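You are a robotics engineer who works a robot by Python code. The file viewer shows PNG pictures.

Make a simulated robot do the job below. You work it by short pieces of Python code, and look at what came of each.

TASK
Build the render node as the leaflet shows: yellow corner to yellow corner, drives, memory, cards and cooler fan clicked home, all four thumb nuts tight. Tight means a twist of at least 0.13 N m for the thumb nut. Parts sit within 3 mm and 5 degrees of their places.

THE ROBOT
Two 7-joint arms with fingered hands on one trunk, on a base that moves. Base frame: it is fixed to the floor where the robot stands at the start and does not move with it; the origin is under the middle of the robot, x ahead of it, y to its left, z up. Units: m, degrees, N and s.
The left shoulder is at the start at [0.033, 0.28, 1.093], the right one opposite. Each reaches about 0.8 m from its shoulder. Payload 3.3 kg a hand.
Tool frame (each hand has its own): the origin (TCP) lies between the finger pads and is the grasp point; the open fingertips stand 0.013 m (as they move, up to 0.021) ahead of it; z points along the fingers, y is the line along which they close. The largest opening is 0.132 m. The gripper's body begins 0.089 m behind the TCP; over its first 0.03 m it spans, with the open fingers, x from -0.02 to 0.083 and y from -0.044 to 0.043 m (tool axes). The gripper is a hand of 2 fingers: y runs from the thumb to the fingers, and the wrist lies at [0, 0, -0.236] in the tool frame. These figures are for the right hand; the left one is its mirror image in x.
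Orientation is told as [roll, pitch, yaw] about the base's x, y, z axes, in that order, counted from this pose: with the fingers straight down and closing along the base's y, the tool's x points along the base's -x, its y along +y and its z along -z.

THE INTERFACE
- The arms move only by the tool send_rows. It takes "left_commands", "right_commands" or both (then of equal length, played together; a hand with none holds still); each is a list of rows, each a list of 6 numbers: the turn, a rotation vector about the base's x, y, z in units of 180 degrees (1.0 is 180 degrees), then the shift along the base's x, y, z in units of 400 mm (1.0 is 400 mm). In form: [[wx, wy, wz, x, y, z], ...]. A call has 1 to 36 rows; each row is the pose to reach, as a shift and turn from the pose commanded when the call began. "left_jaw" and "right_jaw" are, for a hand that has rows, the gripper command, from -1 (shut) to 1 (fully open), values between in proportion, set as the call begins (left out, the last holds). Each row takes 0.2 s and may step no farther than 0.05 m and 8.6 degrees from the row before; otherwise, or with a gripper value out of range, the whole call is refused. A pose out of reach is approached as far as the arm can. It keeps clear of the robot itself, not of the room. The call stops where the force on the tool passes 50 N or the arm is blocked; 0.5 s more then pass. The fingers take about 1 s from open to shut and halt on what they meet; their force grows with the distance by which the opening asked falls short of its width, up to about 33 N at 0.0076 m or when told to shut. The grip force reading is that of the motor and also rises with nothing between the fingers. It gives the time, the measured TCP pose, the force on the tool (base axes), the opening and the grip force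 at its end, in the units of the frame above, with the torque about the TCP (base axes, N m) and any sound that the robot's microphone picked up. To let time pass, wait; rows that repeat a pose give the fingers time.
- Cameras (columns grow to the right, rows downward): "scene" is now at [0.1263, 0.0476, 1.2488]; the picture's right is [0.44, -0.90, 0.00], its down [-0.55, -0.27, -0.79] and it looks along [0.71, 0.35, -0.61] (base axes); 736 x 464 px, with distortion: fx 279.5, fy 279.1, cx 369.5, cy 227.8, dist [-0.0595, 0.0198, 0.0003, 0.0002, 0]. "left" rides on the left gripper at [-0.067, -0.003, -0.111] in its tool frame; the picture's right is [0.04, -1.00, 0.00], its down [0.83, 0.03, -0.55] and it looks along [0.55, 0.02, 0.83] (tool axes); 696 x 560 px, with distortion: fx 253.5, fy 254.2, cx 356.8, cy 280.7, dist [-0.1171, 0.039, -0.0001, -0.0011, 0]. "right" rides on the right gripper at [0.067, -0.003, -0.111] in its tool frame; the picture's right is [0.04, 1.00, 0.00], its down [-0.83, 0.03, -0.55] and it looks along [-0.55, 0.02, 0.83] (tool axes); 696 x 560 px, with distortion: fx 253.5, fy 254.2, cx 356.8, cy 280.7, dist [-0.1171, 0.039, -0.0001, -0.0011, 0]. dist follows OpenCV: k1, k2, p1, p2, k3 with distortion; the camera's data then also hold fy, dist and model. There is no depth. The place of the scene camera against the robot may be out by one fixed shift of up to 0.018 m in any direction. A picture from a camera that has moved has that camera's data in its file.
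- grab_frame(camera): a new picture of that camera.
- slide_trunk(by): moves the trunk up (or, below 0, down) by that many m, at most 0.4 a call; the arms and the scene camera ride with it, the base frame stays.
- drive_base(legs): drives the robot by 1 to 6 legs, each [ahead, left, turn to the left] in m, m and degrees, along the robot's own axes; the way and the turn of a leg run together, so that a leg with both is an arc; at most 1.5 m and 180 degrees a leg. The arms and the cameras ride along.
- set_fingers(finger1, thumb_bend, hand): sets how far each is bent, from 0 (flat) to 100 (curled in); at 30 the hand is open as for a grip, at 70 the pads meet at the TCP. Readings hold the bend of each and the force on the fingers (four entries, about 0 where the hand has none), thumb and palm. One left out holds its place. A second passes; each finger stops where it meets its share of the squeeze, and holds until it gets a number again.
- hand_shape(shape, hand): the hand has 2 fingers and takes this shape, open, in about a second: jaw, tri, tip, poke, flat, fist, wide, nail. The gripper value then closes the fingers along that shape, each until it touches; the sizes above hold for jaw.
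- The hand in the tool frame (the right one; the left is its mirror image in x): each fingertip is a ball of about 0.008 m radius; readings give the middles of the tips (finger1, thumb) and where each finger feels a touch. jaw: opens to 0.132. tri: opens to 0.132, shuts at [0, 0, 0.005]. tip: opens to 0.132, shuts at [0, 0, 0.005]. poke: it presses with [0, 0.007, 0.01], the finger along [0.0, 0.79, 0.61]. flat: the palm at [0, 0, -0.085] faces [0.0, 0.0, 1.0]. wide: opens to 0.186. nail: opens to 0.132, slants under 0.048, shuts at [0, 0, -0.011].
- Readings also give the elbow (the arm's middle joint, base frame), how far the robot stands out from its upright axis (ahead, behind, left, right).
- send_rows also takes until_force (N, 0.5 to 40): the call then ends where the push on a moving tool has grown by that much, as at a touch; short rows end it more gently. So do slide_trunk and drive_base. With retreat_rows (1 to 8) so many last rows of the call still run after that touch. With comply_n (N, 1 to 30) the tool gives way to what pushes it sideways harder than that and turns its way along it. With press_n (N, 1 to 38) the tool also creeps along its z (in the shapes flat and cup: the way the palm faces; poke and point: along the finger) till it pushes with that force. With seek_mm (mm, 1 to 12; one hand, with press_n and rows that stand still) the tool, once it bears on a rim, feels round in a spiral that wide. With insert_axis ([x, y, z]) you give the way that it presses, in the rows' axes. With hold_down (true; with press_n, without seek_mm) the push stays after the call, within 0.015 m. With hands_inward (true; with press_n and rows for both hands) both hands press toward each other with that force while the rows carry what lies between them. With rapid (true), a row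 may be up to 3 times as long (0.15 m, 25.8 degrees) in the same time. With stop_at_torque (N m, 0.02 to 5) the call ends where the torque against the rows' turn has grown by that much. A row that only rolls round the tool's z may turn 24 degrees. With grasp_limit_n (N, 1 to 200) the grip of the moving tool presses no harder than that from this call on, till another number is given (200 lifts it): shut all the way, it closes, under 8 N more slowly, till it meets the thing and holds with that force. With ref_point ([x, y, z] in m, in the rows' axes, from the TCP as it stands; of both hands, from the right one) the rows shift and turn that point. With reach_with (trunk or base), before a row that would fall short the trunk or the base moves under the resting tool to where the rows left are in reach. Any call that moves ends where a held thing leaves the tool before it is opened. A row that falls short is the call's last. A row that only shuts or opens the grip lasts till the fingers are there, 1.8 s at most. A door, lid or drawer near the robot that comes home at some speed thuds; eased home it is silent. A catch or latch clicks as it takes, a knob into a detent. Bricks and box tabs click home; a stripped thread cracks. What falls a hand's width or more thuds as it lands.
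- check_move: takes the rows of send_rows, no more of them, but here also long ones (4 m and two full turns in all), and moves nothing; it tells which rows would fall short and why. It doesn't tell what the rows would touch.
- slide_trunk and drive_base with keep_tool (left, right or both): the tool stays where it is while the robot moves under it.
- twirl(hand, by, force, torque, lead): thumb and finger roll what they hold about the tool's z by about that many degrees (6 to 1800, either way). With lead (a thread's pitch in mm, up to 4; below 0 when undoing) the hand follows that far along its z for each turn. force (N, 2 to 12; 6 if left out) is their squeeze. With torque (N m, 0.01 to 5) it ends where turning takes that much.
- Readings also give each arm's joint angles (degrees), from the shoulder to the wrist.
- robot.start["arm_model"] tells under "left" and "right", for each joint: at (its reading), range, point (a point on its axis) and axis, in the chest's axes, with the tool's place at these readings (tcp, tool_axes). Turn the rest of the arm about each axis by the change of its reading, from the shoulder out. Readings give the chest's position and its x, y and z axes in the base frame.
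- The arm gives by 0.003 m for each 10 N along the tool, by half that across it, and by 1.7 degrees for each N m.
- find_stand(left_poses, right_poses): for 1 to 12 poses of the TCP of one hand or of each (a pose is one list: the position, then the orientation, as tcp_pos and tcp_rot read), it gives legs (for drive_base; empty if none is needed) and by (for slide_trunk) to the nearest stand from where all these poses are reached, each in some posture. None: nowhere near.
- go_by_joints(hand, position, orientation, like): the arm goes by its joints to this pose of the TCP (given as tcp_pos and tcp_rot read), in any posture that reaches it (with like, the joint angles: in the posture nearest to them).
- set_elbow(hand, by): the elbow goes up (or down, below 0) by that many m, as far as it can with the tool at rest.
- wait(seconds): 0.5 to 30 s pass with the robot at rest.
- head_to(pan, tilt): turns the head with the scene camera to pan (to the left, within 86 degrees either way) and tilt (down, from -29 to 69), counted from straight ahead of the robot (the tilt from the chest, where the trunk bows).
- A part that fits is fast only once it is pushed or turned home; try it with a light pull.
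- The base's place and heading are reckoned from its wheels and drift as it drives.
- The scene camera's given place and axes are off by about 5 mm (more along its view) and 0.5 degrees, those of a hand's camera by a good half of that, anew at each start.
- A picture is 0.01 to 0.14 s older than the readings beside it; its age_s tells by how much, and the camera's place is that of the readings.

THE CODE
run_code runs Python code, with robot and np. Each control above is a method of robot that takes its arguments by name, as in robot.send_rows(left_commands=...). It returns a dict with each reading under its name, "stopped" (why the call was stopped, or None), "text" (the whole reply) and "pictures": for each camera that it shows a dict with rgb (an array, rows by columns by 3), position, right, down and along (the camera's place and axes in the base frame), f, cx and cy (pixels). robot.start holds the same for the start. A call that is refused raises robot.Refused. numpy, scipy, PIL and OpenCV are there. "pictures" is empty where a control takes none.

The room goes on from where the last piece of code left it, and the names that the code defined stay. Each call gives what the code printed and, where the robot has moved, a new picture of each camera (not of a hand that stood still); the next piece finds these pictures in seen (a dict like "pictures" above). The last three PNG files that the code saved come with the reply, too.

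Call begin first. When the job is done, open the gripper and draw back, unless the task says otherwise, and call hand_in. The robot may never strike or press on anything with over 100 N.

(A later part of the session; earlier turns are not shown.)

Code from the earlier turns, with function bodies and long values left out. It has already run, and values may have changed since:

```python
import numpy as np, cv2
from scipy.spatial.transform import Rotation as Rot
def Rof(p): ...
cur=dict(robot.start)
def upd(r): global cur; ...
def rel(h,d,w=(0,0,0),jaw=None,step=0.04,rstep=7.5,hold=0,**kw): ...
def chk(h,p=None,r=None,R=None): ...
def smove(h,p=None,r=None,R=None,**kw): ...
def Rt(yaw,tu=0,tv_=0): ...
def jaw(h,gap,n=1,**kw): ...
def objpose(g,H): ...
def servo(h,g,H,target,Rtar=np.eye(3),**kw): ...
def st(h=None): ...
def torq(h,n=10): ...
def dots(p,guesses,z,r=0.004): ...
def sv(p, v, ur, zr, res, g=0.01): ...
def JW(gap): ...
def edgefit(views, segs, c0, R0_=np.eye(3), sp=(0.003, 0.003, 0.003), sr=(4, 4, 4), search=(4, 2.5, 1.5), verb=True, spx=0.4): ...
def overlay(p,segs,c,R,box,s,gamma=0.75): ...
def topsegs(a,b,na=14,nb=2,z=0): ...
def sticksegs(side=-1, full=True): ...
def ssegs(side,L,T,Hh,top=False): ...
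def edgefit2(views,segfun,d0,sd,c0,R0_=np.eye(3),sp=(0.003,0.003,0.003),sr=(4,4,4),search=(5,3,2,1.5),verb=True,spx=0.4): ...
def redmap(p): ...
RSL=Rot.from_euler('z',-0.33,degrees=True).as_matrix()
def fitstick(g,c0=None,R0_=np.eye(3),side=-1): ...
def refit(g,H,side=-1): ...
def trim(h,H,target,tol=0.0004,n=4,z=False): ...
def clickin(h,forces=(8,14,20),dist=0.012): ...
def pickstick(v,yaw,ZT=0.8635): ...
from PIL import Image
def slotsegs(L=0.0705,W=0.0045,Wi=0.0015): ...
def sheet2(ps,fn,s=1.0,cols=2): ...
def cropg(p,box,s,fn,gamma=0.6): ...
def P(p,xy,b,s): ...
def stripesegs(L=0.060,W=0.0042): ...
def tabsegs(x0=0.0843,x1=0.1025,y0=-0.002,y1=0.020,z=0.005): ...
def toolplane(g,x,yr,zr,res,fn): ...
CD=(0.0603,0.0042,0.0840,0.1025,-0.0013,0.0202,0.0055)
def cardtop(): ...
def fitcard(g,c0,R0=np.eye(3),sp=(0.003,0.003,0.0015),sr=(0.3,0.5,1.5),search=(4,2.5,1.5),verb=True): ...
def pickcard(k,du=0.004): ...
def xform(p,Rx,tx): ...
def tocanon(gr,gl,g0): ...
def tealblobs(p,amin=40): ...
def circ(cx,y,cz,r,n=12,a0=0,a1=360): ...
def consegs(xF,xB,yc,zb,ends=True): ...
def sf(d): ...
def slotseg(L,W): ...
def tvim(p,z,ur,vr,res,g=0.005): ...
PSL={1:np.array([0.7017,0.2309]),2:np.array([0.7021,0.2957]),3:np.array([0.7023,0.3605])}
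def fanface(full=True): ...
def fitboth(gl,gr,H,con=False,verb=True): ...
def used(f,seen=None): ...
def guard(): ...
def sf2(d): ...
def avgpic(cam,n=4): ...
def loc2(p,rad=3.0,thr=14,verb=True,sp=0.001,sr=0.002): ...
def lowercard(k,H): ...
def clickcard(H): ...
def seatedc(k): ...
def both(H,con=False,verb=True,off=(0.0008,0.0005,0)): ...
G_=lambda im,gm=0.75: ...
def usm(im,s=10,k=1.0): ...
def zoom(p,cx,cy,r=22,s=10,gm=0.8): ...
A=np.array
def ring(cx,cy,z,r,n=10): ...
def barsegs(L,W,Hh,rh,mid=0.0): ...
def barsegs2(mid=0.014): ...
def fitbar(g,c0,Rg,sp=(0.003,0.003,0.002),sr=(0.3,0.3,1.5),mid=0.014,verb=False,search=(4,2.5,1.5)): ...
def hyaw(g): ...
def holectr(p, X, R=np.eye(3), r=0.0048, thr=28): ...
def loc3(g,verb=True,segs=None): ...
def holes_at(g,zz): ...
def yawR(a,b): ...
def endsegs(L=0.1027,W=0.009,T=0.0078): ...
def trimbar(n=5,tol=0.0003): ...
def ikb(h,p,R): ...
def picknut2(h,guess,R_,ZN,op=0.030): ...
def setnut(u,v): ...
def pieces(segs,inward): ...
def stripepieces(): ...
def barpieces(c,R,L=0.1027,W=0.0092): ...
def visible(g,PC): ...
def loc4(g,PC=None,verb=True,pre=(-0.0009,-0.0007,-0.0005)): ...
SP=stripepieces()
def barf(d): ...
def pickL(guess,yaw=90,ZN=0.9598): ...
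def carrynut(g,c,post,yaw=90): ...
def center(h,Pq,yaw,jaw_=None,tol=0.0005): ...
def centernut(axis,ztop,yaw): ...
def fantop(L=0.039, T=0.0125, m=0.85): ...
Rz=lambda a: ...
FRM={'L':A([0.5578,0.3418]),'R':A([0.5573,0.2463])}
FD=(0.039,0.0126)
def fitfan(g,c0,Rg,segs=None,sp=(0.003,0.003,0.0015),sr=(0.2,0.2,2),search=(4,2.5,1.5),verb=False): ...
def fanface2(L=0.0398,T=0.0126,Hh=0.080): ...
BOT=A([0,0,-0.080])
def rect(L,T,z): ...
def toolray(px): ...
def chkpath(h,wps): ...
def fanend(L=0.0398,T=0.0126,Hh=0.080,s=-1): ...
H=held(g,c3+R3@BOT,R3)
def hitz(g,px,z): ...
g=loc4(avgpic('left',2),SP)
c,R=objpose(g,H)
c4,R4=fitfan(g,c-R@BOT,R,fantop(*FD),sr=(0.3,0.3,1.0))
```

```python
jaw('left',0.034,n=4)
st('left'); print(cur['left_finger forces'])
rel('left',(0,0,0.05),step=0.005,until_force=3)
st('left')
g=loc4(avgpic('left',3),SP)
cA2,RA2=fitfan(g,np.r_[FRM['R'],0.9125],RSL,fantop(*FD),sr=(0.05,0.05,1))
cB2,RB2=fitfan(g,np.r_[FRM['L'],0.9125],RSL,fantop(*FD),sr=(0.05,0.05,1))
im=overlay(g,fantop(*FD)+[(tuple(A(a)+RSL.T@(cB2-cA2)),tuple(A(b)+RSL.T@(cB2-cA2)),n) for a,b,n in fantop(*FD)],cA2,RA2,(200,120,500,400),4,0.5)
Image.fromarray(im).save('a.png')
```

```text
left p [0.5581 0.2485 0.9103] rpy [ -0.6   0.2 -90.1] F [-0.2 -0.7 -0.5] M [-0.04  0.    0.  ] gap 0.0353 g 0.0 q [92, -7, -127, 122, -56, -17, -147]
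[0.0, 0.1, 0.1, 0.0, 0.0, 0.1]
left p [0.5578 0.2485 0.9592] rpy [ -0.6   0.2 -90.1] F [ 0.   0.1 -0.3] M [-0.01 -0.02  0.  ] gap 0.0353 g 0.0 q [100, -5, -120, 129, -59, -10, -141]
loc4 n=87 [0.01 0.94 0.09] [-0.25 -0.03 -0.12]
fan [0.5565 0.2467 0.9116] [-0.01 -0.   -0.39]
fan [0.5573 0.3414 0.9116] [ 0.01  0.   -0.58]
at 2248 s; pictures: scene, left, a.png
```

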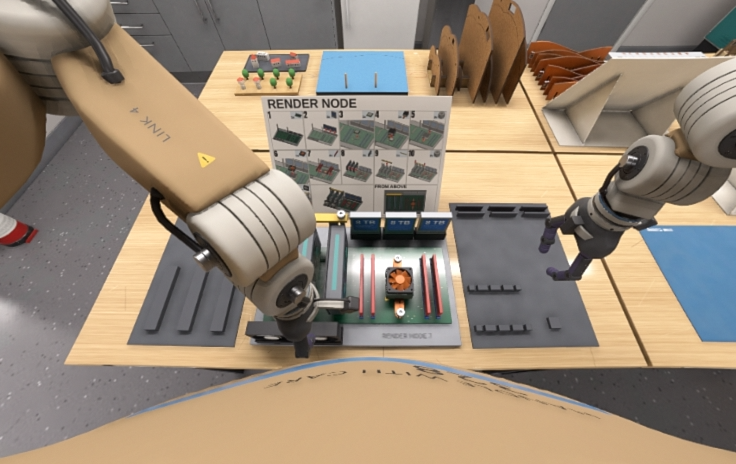

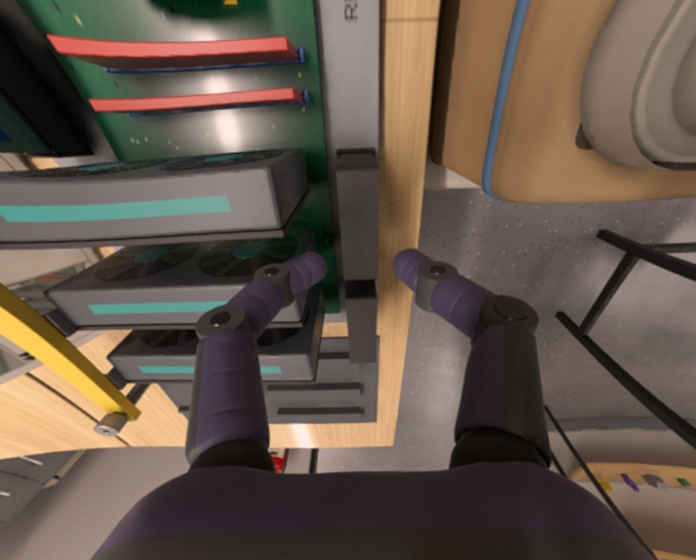

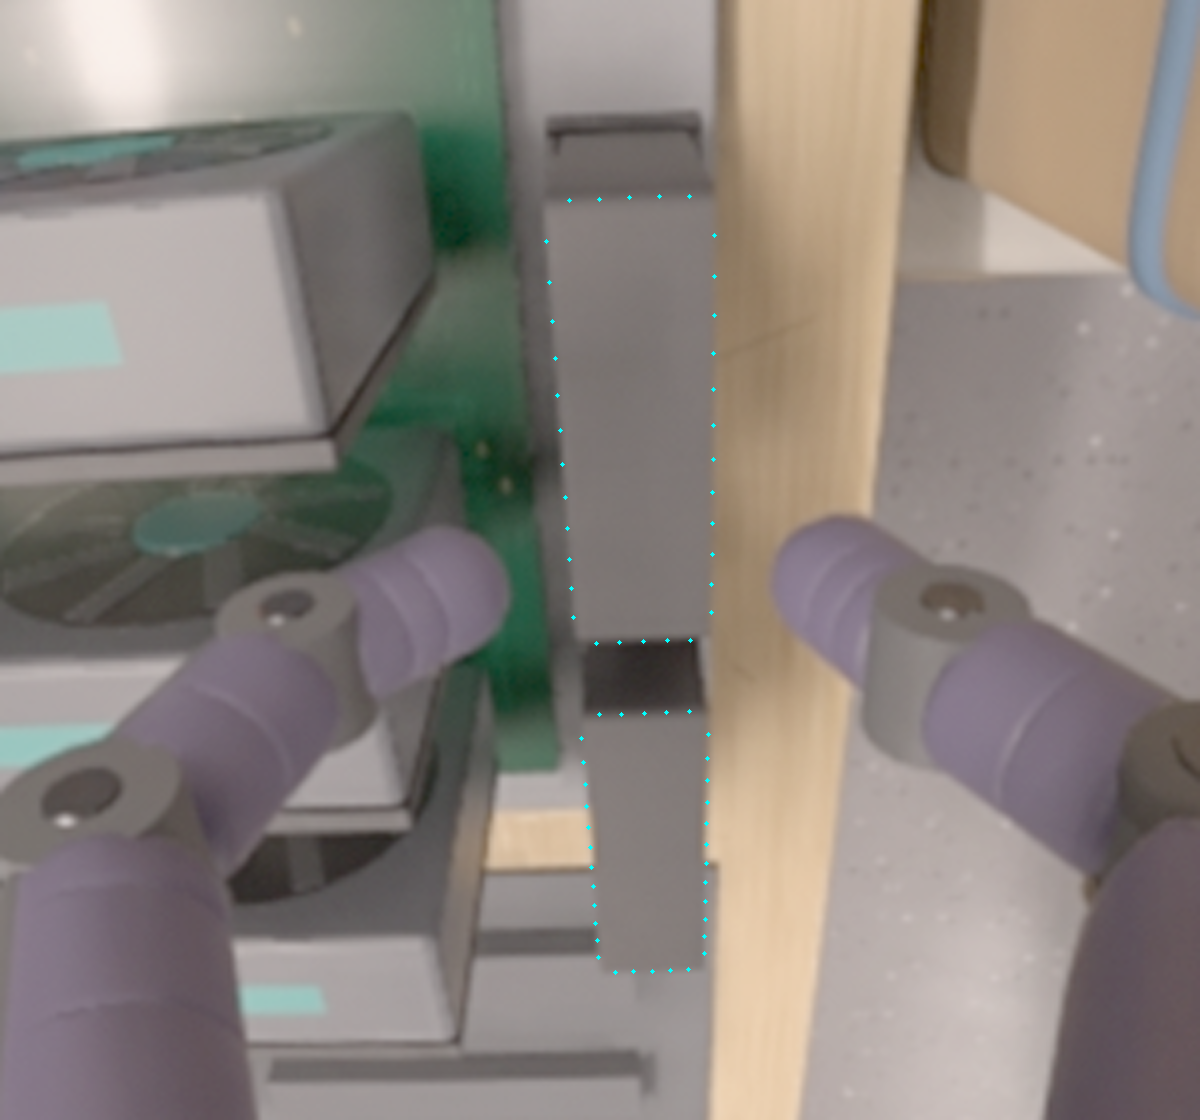

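```python
smove('left',(0.558,0.248,1.04),R=Rt(-90),step=0.02)
smove('left',(0.63,0.26,1.05),R=Rt(-70),step=0.025)
smove('left',(0.67,0.30,1.05),R=Rt(0),step=0.025,hold=1,jaw=1.0)
st('left')
g1=loc4(avgpic('left',3),SP)
Image.fromarray(cv2.resize(g1['rgb'],None,fx=2,fy=2,interpolation=cv2.INTER_CUBIC)).save('b.png')
smove('left',(0.68,0.52,1.06),R=Rt(60),step=0.03,hold=1)
st('left')
gs=avgpic('scene',4)
Image.fromarray(overlay(gs,[],A([0,0,0]),np.eye(3),(230,85,480,360),5,0.8)).save('a.png')
```

```text
left p [0.6711 0.2997 1.0518] rpy [ 0.3 -0.2 -0.3] F [ 0.3  0.2 -0.5] M [-0.03  0.01  0.03] gap 0.1304 g 0.0 q [112, 16, -112, 121, -66, 9, -78]
loc4 n=114 [-0.04 -0.12 -1.12] [ 0.05  0.01 -0.03]
left p [0.679  0.5206 1.0582] rpy [ 0.4 -0.1 60.3] F [ 0.3 -0.1  0.3] M [-0.02 -0.02  0.  ] gap 0.1303 g 0.1 q [121, 58, -124, 122, -76, 10, -59]
at 2257 s; pictures: scene, left, b.png, a.png
```

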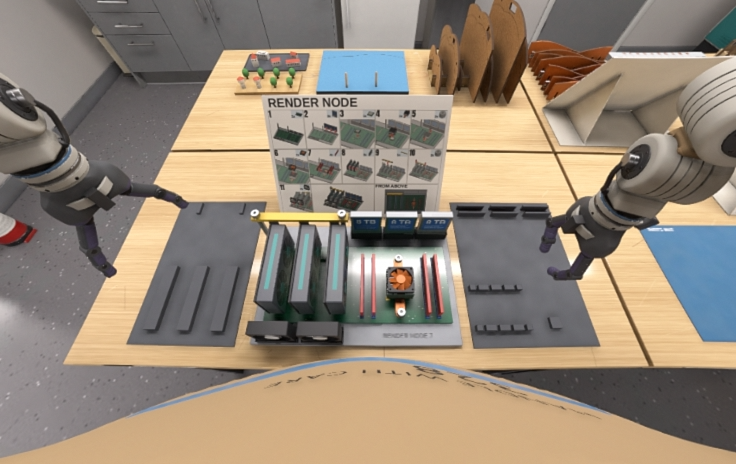

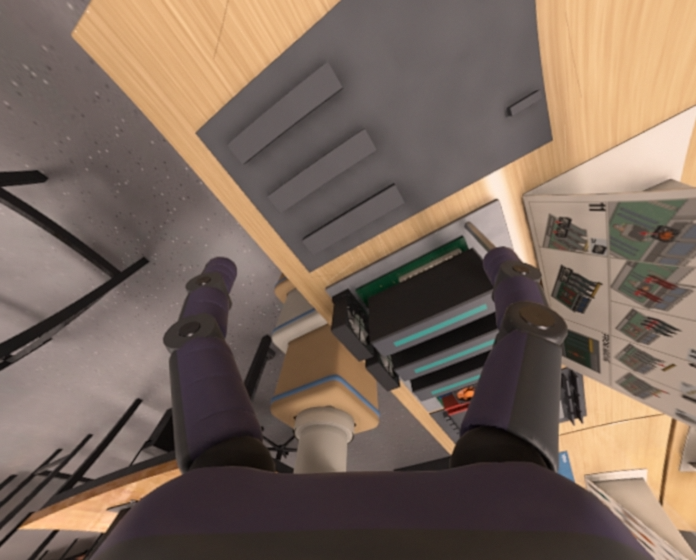

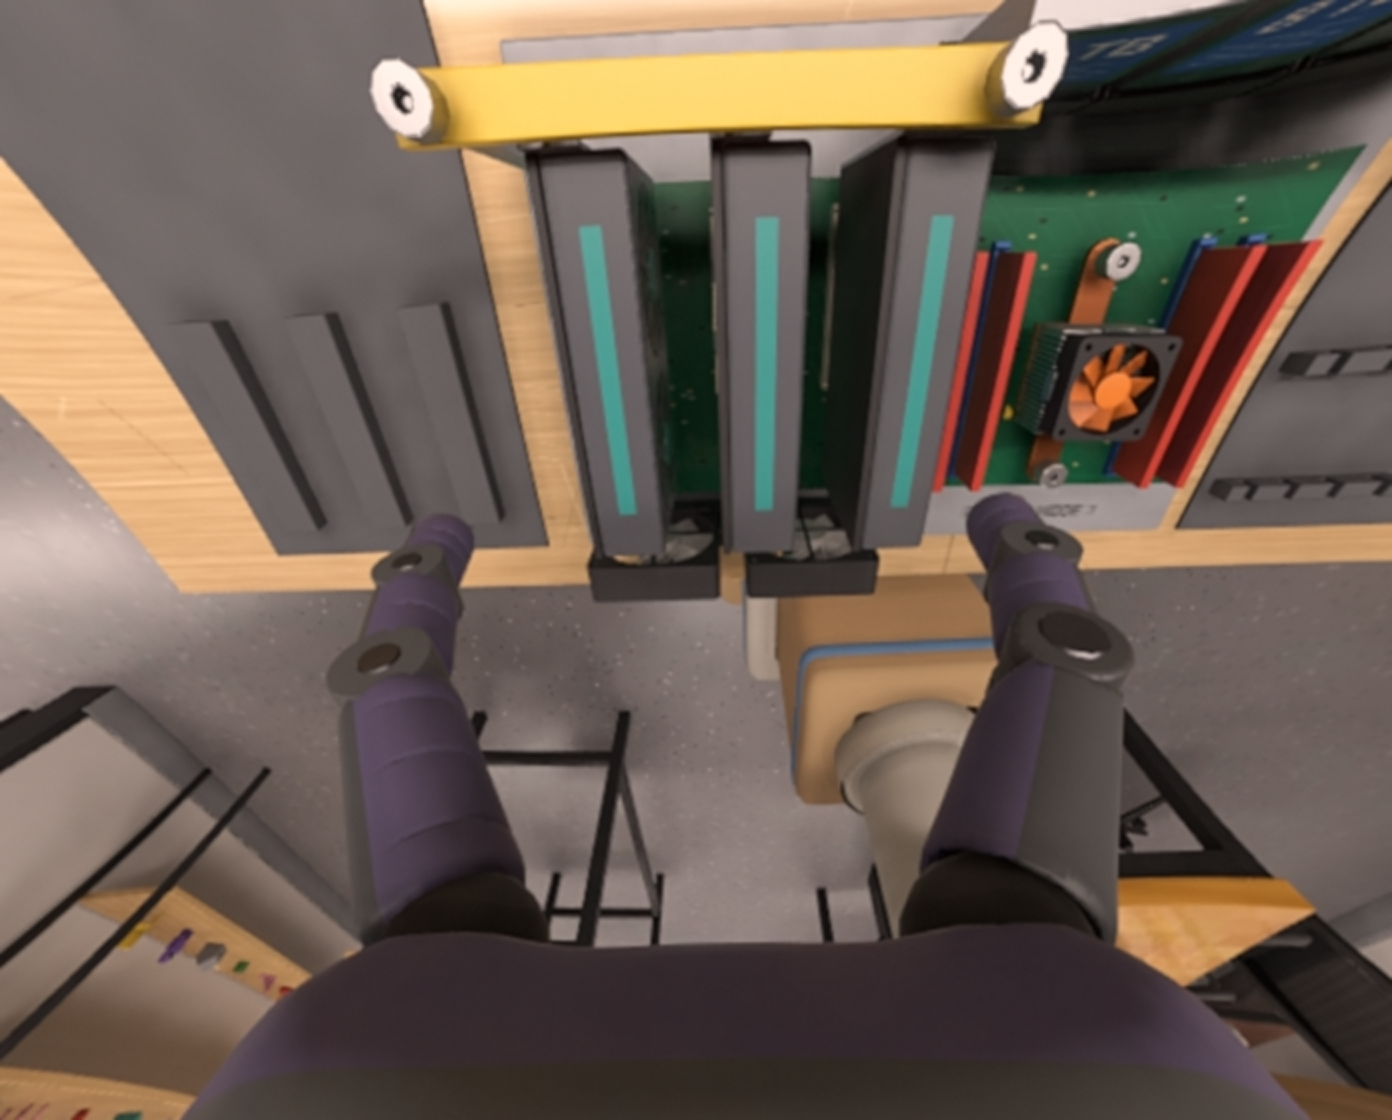

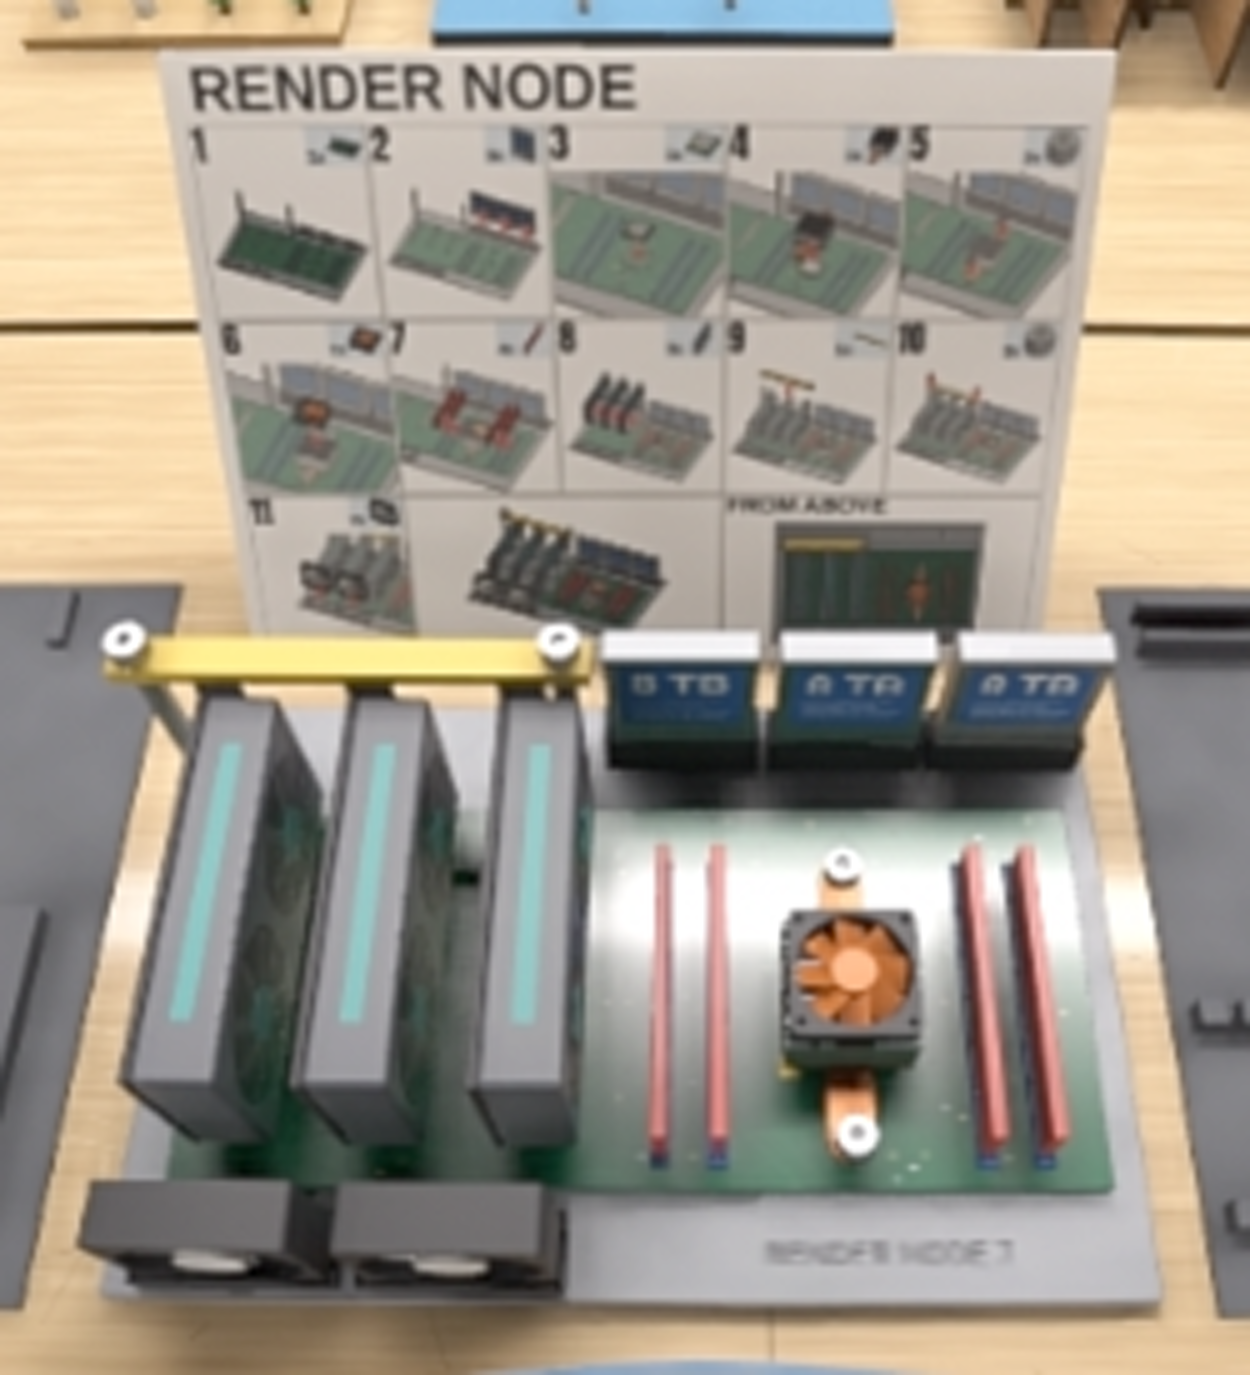

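```python
print(CD)
print(chk('right',(0.66,0.03,1.03),None,Rt(180))[:200])
print(chk('right',(0.66,0.03,1.03),None,Rt(-90))[:200])
print(chk('right',(0.66,0.0,1.03),None,Rt(90))[:200])
st('right')
gr=avgpic('right',2)
Image.fromarray(cv2.resize(gr['rgb'],None,fx=1.5,fy=1.5,interpolation=cv2.INTER_CUBIC)).save('b.png')
```

```text
(0.0603, 0.0042, 0.084, 0.1025, -0.0013, 0.0202, 0.0055)
every row is in reach
right fingertips at the last pose, as now bent (base frame): [[0.625, 0.211, 1.026], [0.612, 0.253, 1.026]]
right hand would fall short: row 22, 23, 24 (row 22: joint 5, 7 at its end (1 is at the shoulder); short by 0.004 m and 3.0 degrees; another posture of the arm reaches the last pose; with reach_with t
every row is in reach
right fingertips at the last pose, as now bent (base frame): [[0.607, 0.197, 1.026], [0.649, 0.211, 1.026]]
right p [ 0.66   -0.1797  0.9972] rpy [ 0.2  0.1 90. ] F [ 1.3  0.2 -0.2] M [0.02 0.03 0.01] gap 0.0285 g 0.0 q [104, 54, -117, 126, -73, -2, -20]
at 2257 s; pictures: scene, b.png
```

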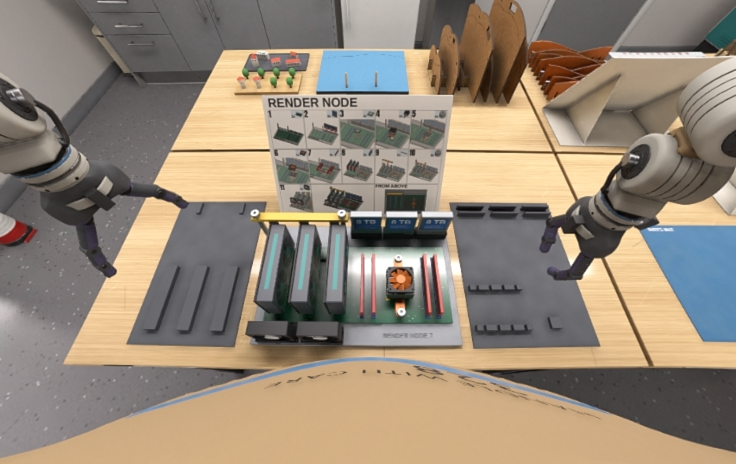

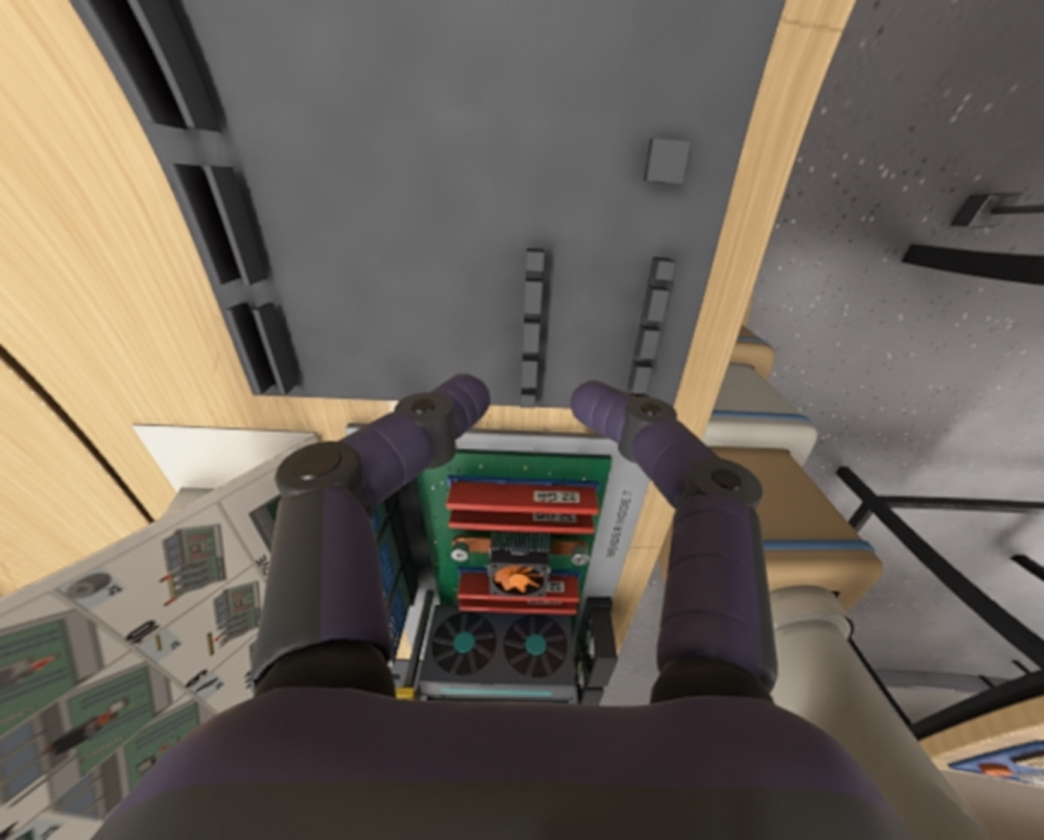

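```python
for k in (PSL.keys() if isinstance(PSL,dict) else range(len(PSL))):
    c0=seatedc(k); c,R=fitcard(g1,c0,RSL,verb=False); print(k,((c-c0)*1000).round(1),np.degrees(Rot.from_matrix(R@RSL.T).as_rotvec()).round(2))
upd(robot.hand_shape(shape='jaw',hand='right'))
smove('right',(0.66,-0.18,1.02),R=Rt(120),step=0.03,jaw=1.0)
smove('right',(0.65,-0.02,1.02),R=Rt(180),step=0.03)
smove('right',(0.65,0.07,1.01),R=Rt(180),step=0.03,hold=1)
st('right')
gr=avgpic('right',3)
Image.fromarray(cv2.resize(gr['rgb'][::-1,::-1].copy(),None,fx=2,fy=2,interpolation=cv2.INTER_CUBIC)).save('b.png')
smove('right',(0.65,-0.05,1.04),R=Rt(170),step=0.03)
smove('right',(0.65,-0.22,1.05),R=Rt(110),step=0.03,hold=1)
st('right'); st('left')
gs=avgpic('scene',3)
Image.fromarray(cv2.resize(gs['rgb'],None,fx=2,fy=2,interpolation=cv2.INTER_CUBIC)).save('a.png')
```

```text
1 [1.6 0.9 2.5] [ 0.09 -0.15  0.11]
2 [-0.1 -0.1 -0.7] [ 0.   -0.09 -0.07]
3 [ 0.   0.2 -0.7] [-0.01 -0.25 -0.06]
right p [0.6478 0.0694 1.008 ] rpy [  0.2   0.1 179.8] F [-0.1 -0.7  0.4] M [-0.03 -0.   -0.01] gap 0.1302 g 0.1 q [102, 3, -109, 114, -69, 4, -70]
right p [ 0.6489 -0.2212  1.0487] rpy [  0.3  -0.1 109.9] F [0.5 0.  0.5] M [-0.02 -0.   -0.01] gap 0.1302 g 0.1 q [118, 62, -122, 130, -77, 6, -46]
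left p [0.6798 0.5198 1.0586] rpy [ 0.4 -0.1 60.3] F [-0.1 -0.1 -1.2] M [ 0.02 -0.02  0.  ] gap 0.1303 g 0.0 q [120, 57, -124, 122, -75, 9, -59]
at 2266 s; pictures: scene, right, b.png, a.png
```

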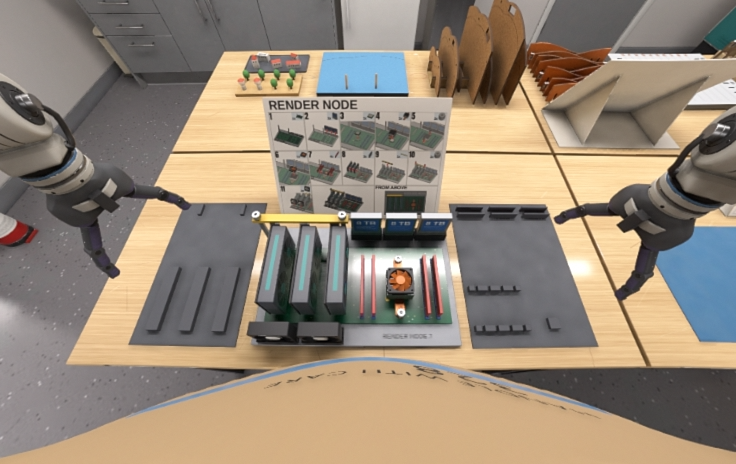

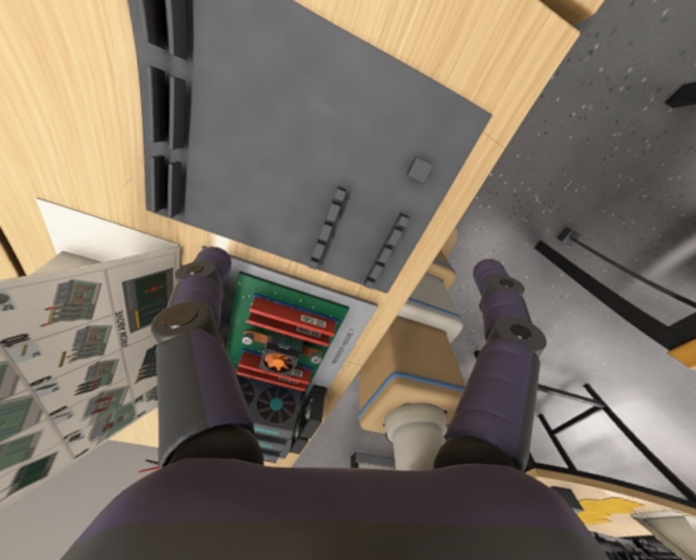

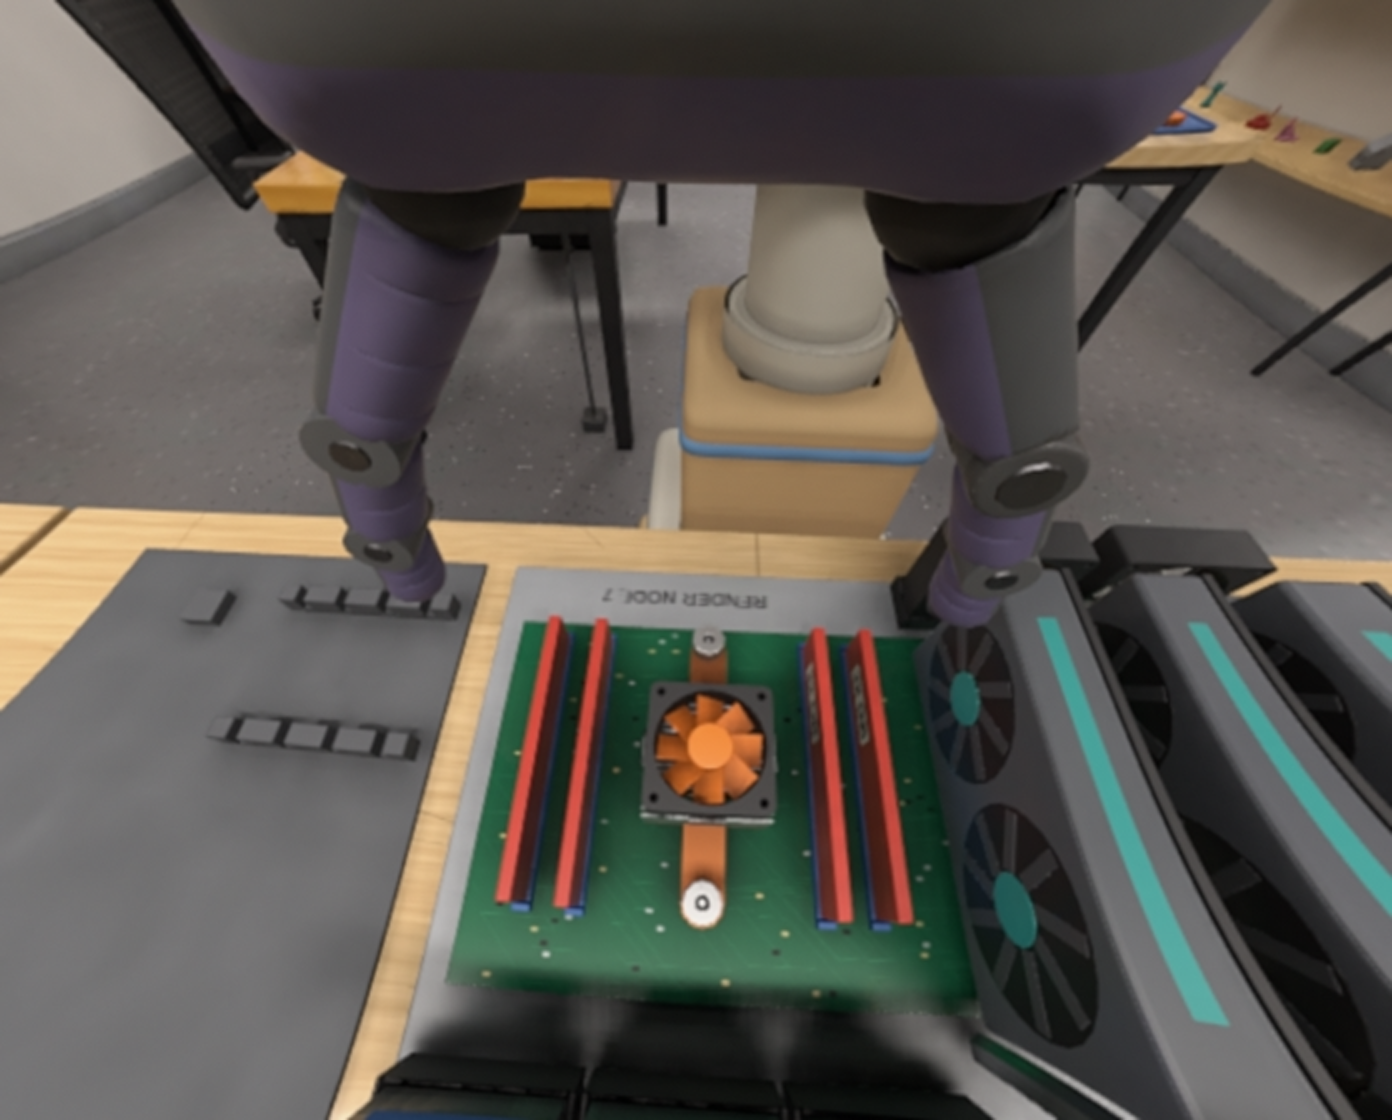

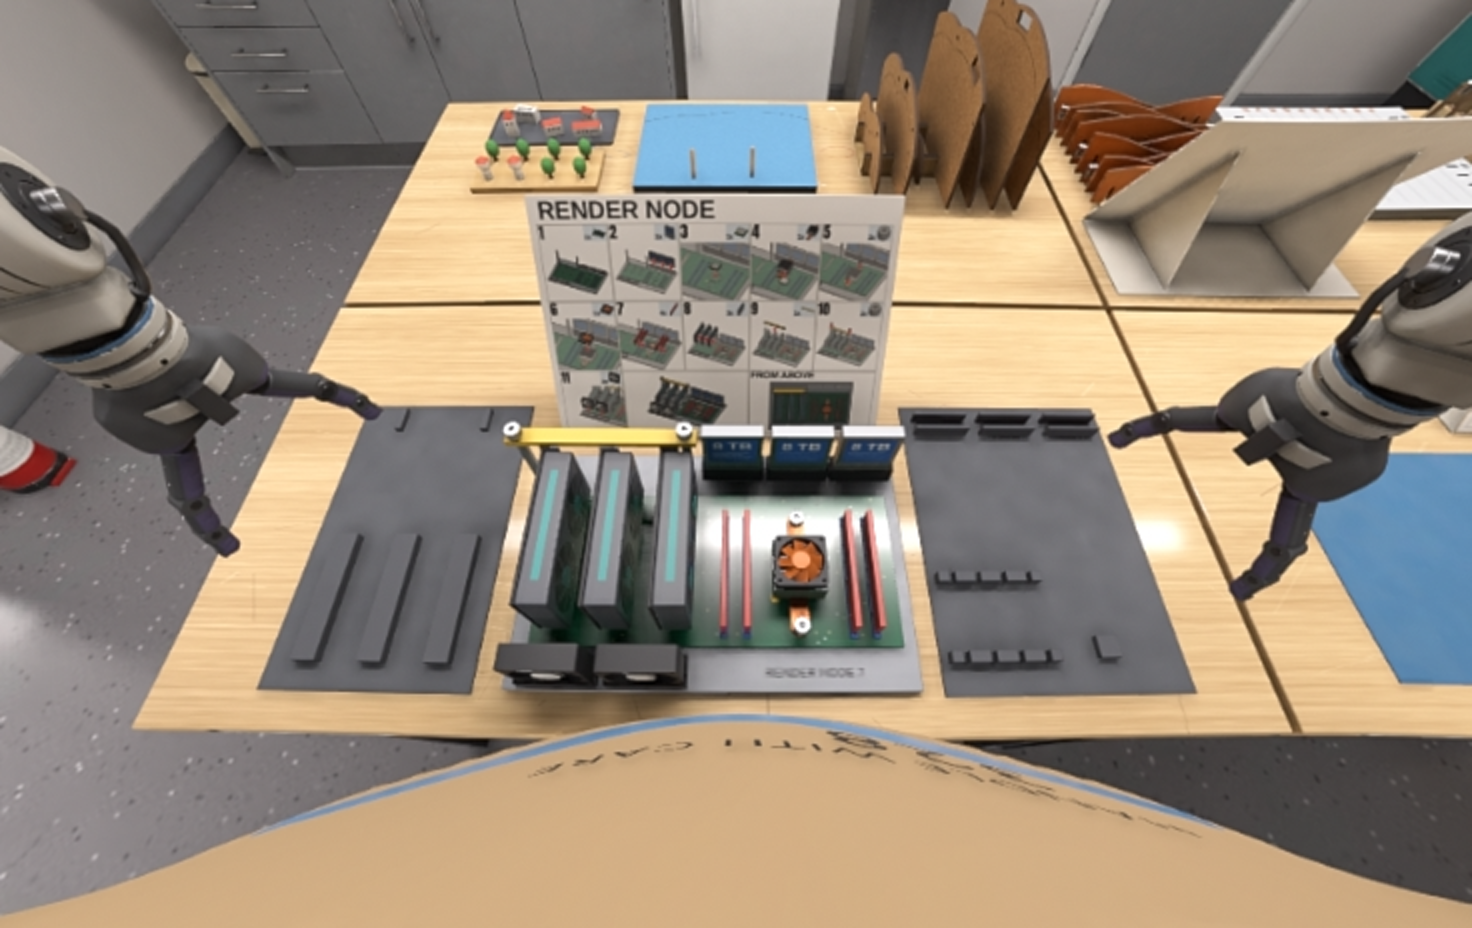

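```python
print(PSL, len(SP))
for k in (1,2,3):
    c0=seatedc(k)
    for nm,gg in (('g1',g1),('g',g)):
        P_=[s for s in visible(gg,SP) if abs((s[0][1]+s[1][1])/2-c0[1])<0.025]
        if not P_: continue
        sg=[(tuple(a-c0),tuple(b-c0),1) for a,b,w,t in P_]
        c_,R_,_=edgefit2([gg],lambda d:[sg],(0,),(1,),c0,np.eye(3),sp=(0.003,0.003,0.003),sr=(0.1,0.1,0.2),search=(4,2.5,1.5),verb=False)
        print(k,nm,len(sg),((c_-c0)*1000).round(1))
segs=[]
for k in (1,2,3):
    segs+=[(tuple(seatedc(k)+RSL@A(a)),tuple(seatedc(k)+RSL@A(b)),n) for a,b,n in cardtop()]
segs+=[(tuple(a),tuple(b),1) for a,b,w,t in SP]
Image.fromarray(overlay(g1,segs,A([0,0,0.]),np.eye(3),(240,50,520,300),5,0.7)).save('a.png')
```

```text
{1: array([0.7017, 0.2309]), 2: array([0.7021, 0.2957]), 3: array([0.7023, 0.3605])} 114
1 g1 38 [-0.1 -0.4 -0.8]
1 g 36 [ 1.6  0.8 -3. ]
2 g1 38 [-0.1 -0.1 -0.9]
2 g 28 [ 0.8  0.6 -0.7]
3 g1 38 [-0.1  0.3 -1.2]
3 g 23 [ 0.1 -0.  -0. ]
at 2266 s; pictures: a.png
```

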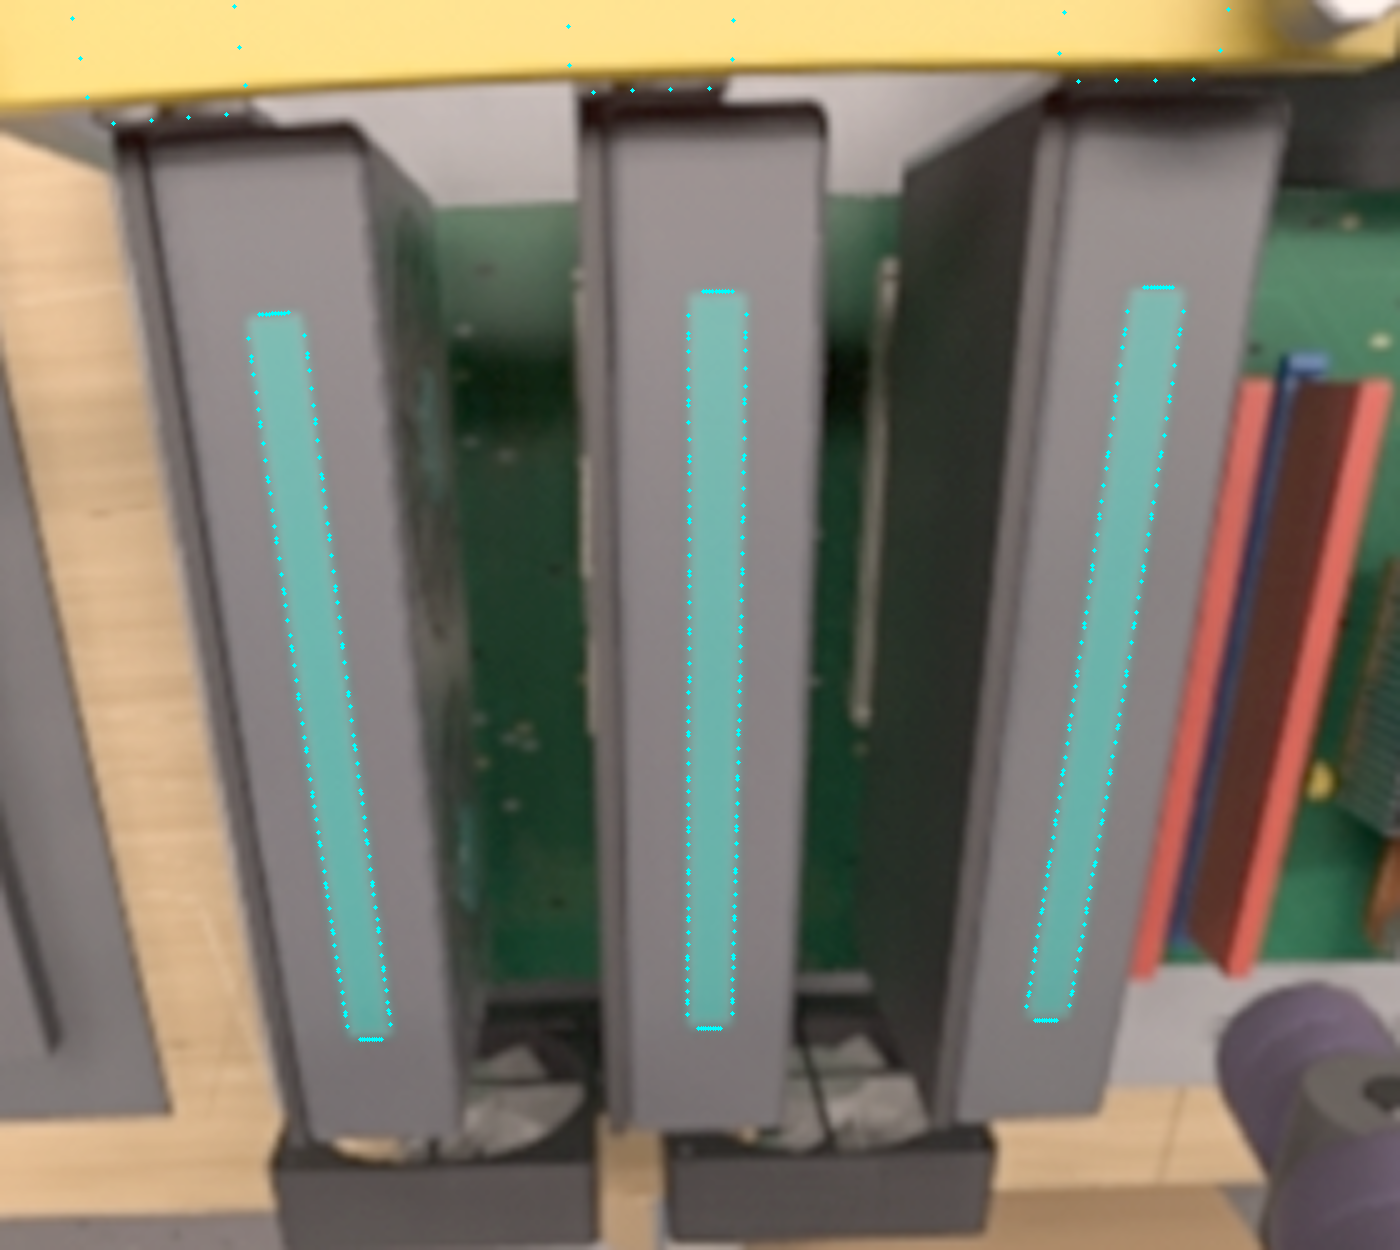

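Request:
hand_in()

```text
Handed in.
```

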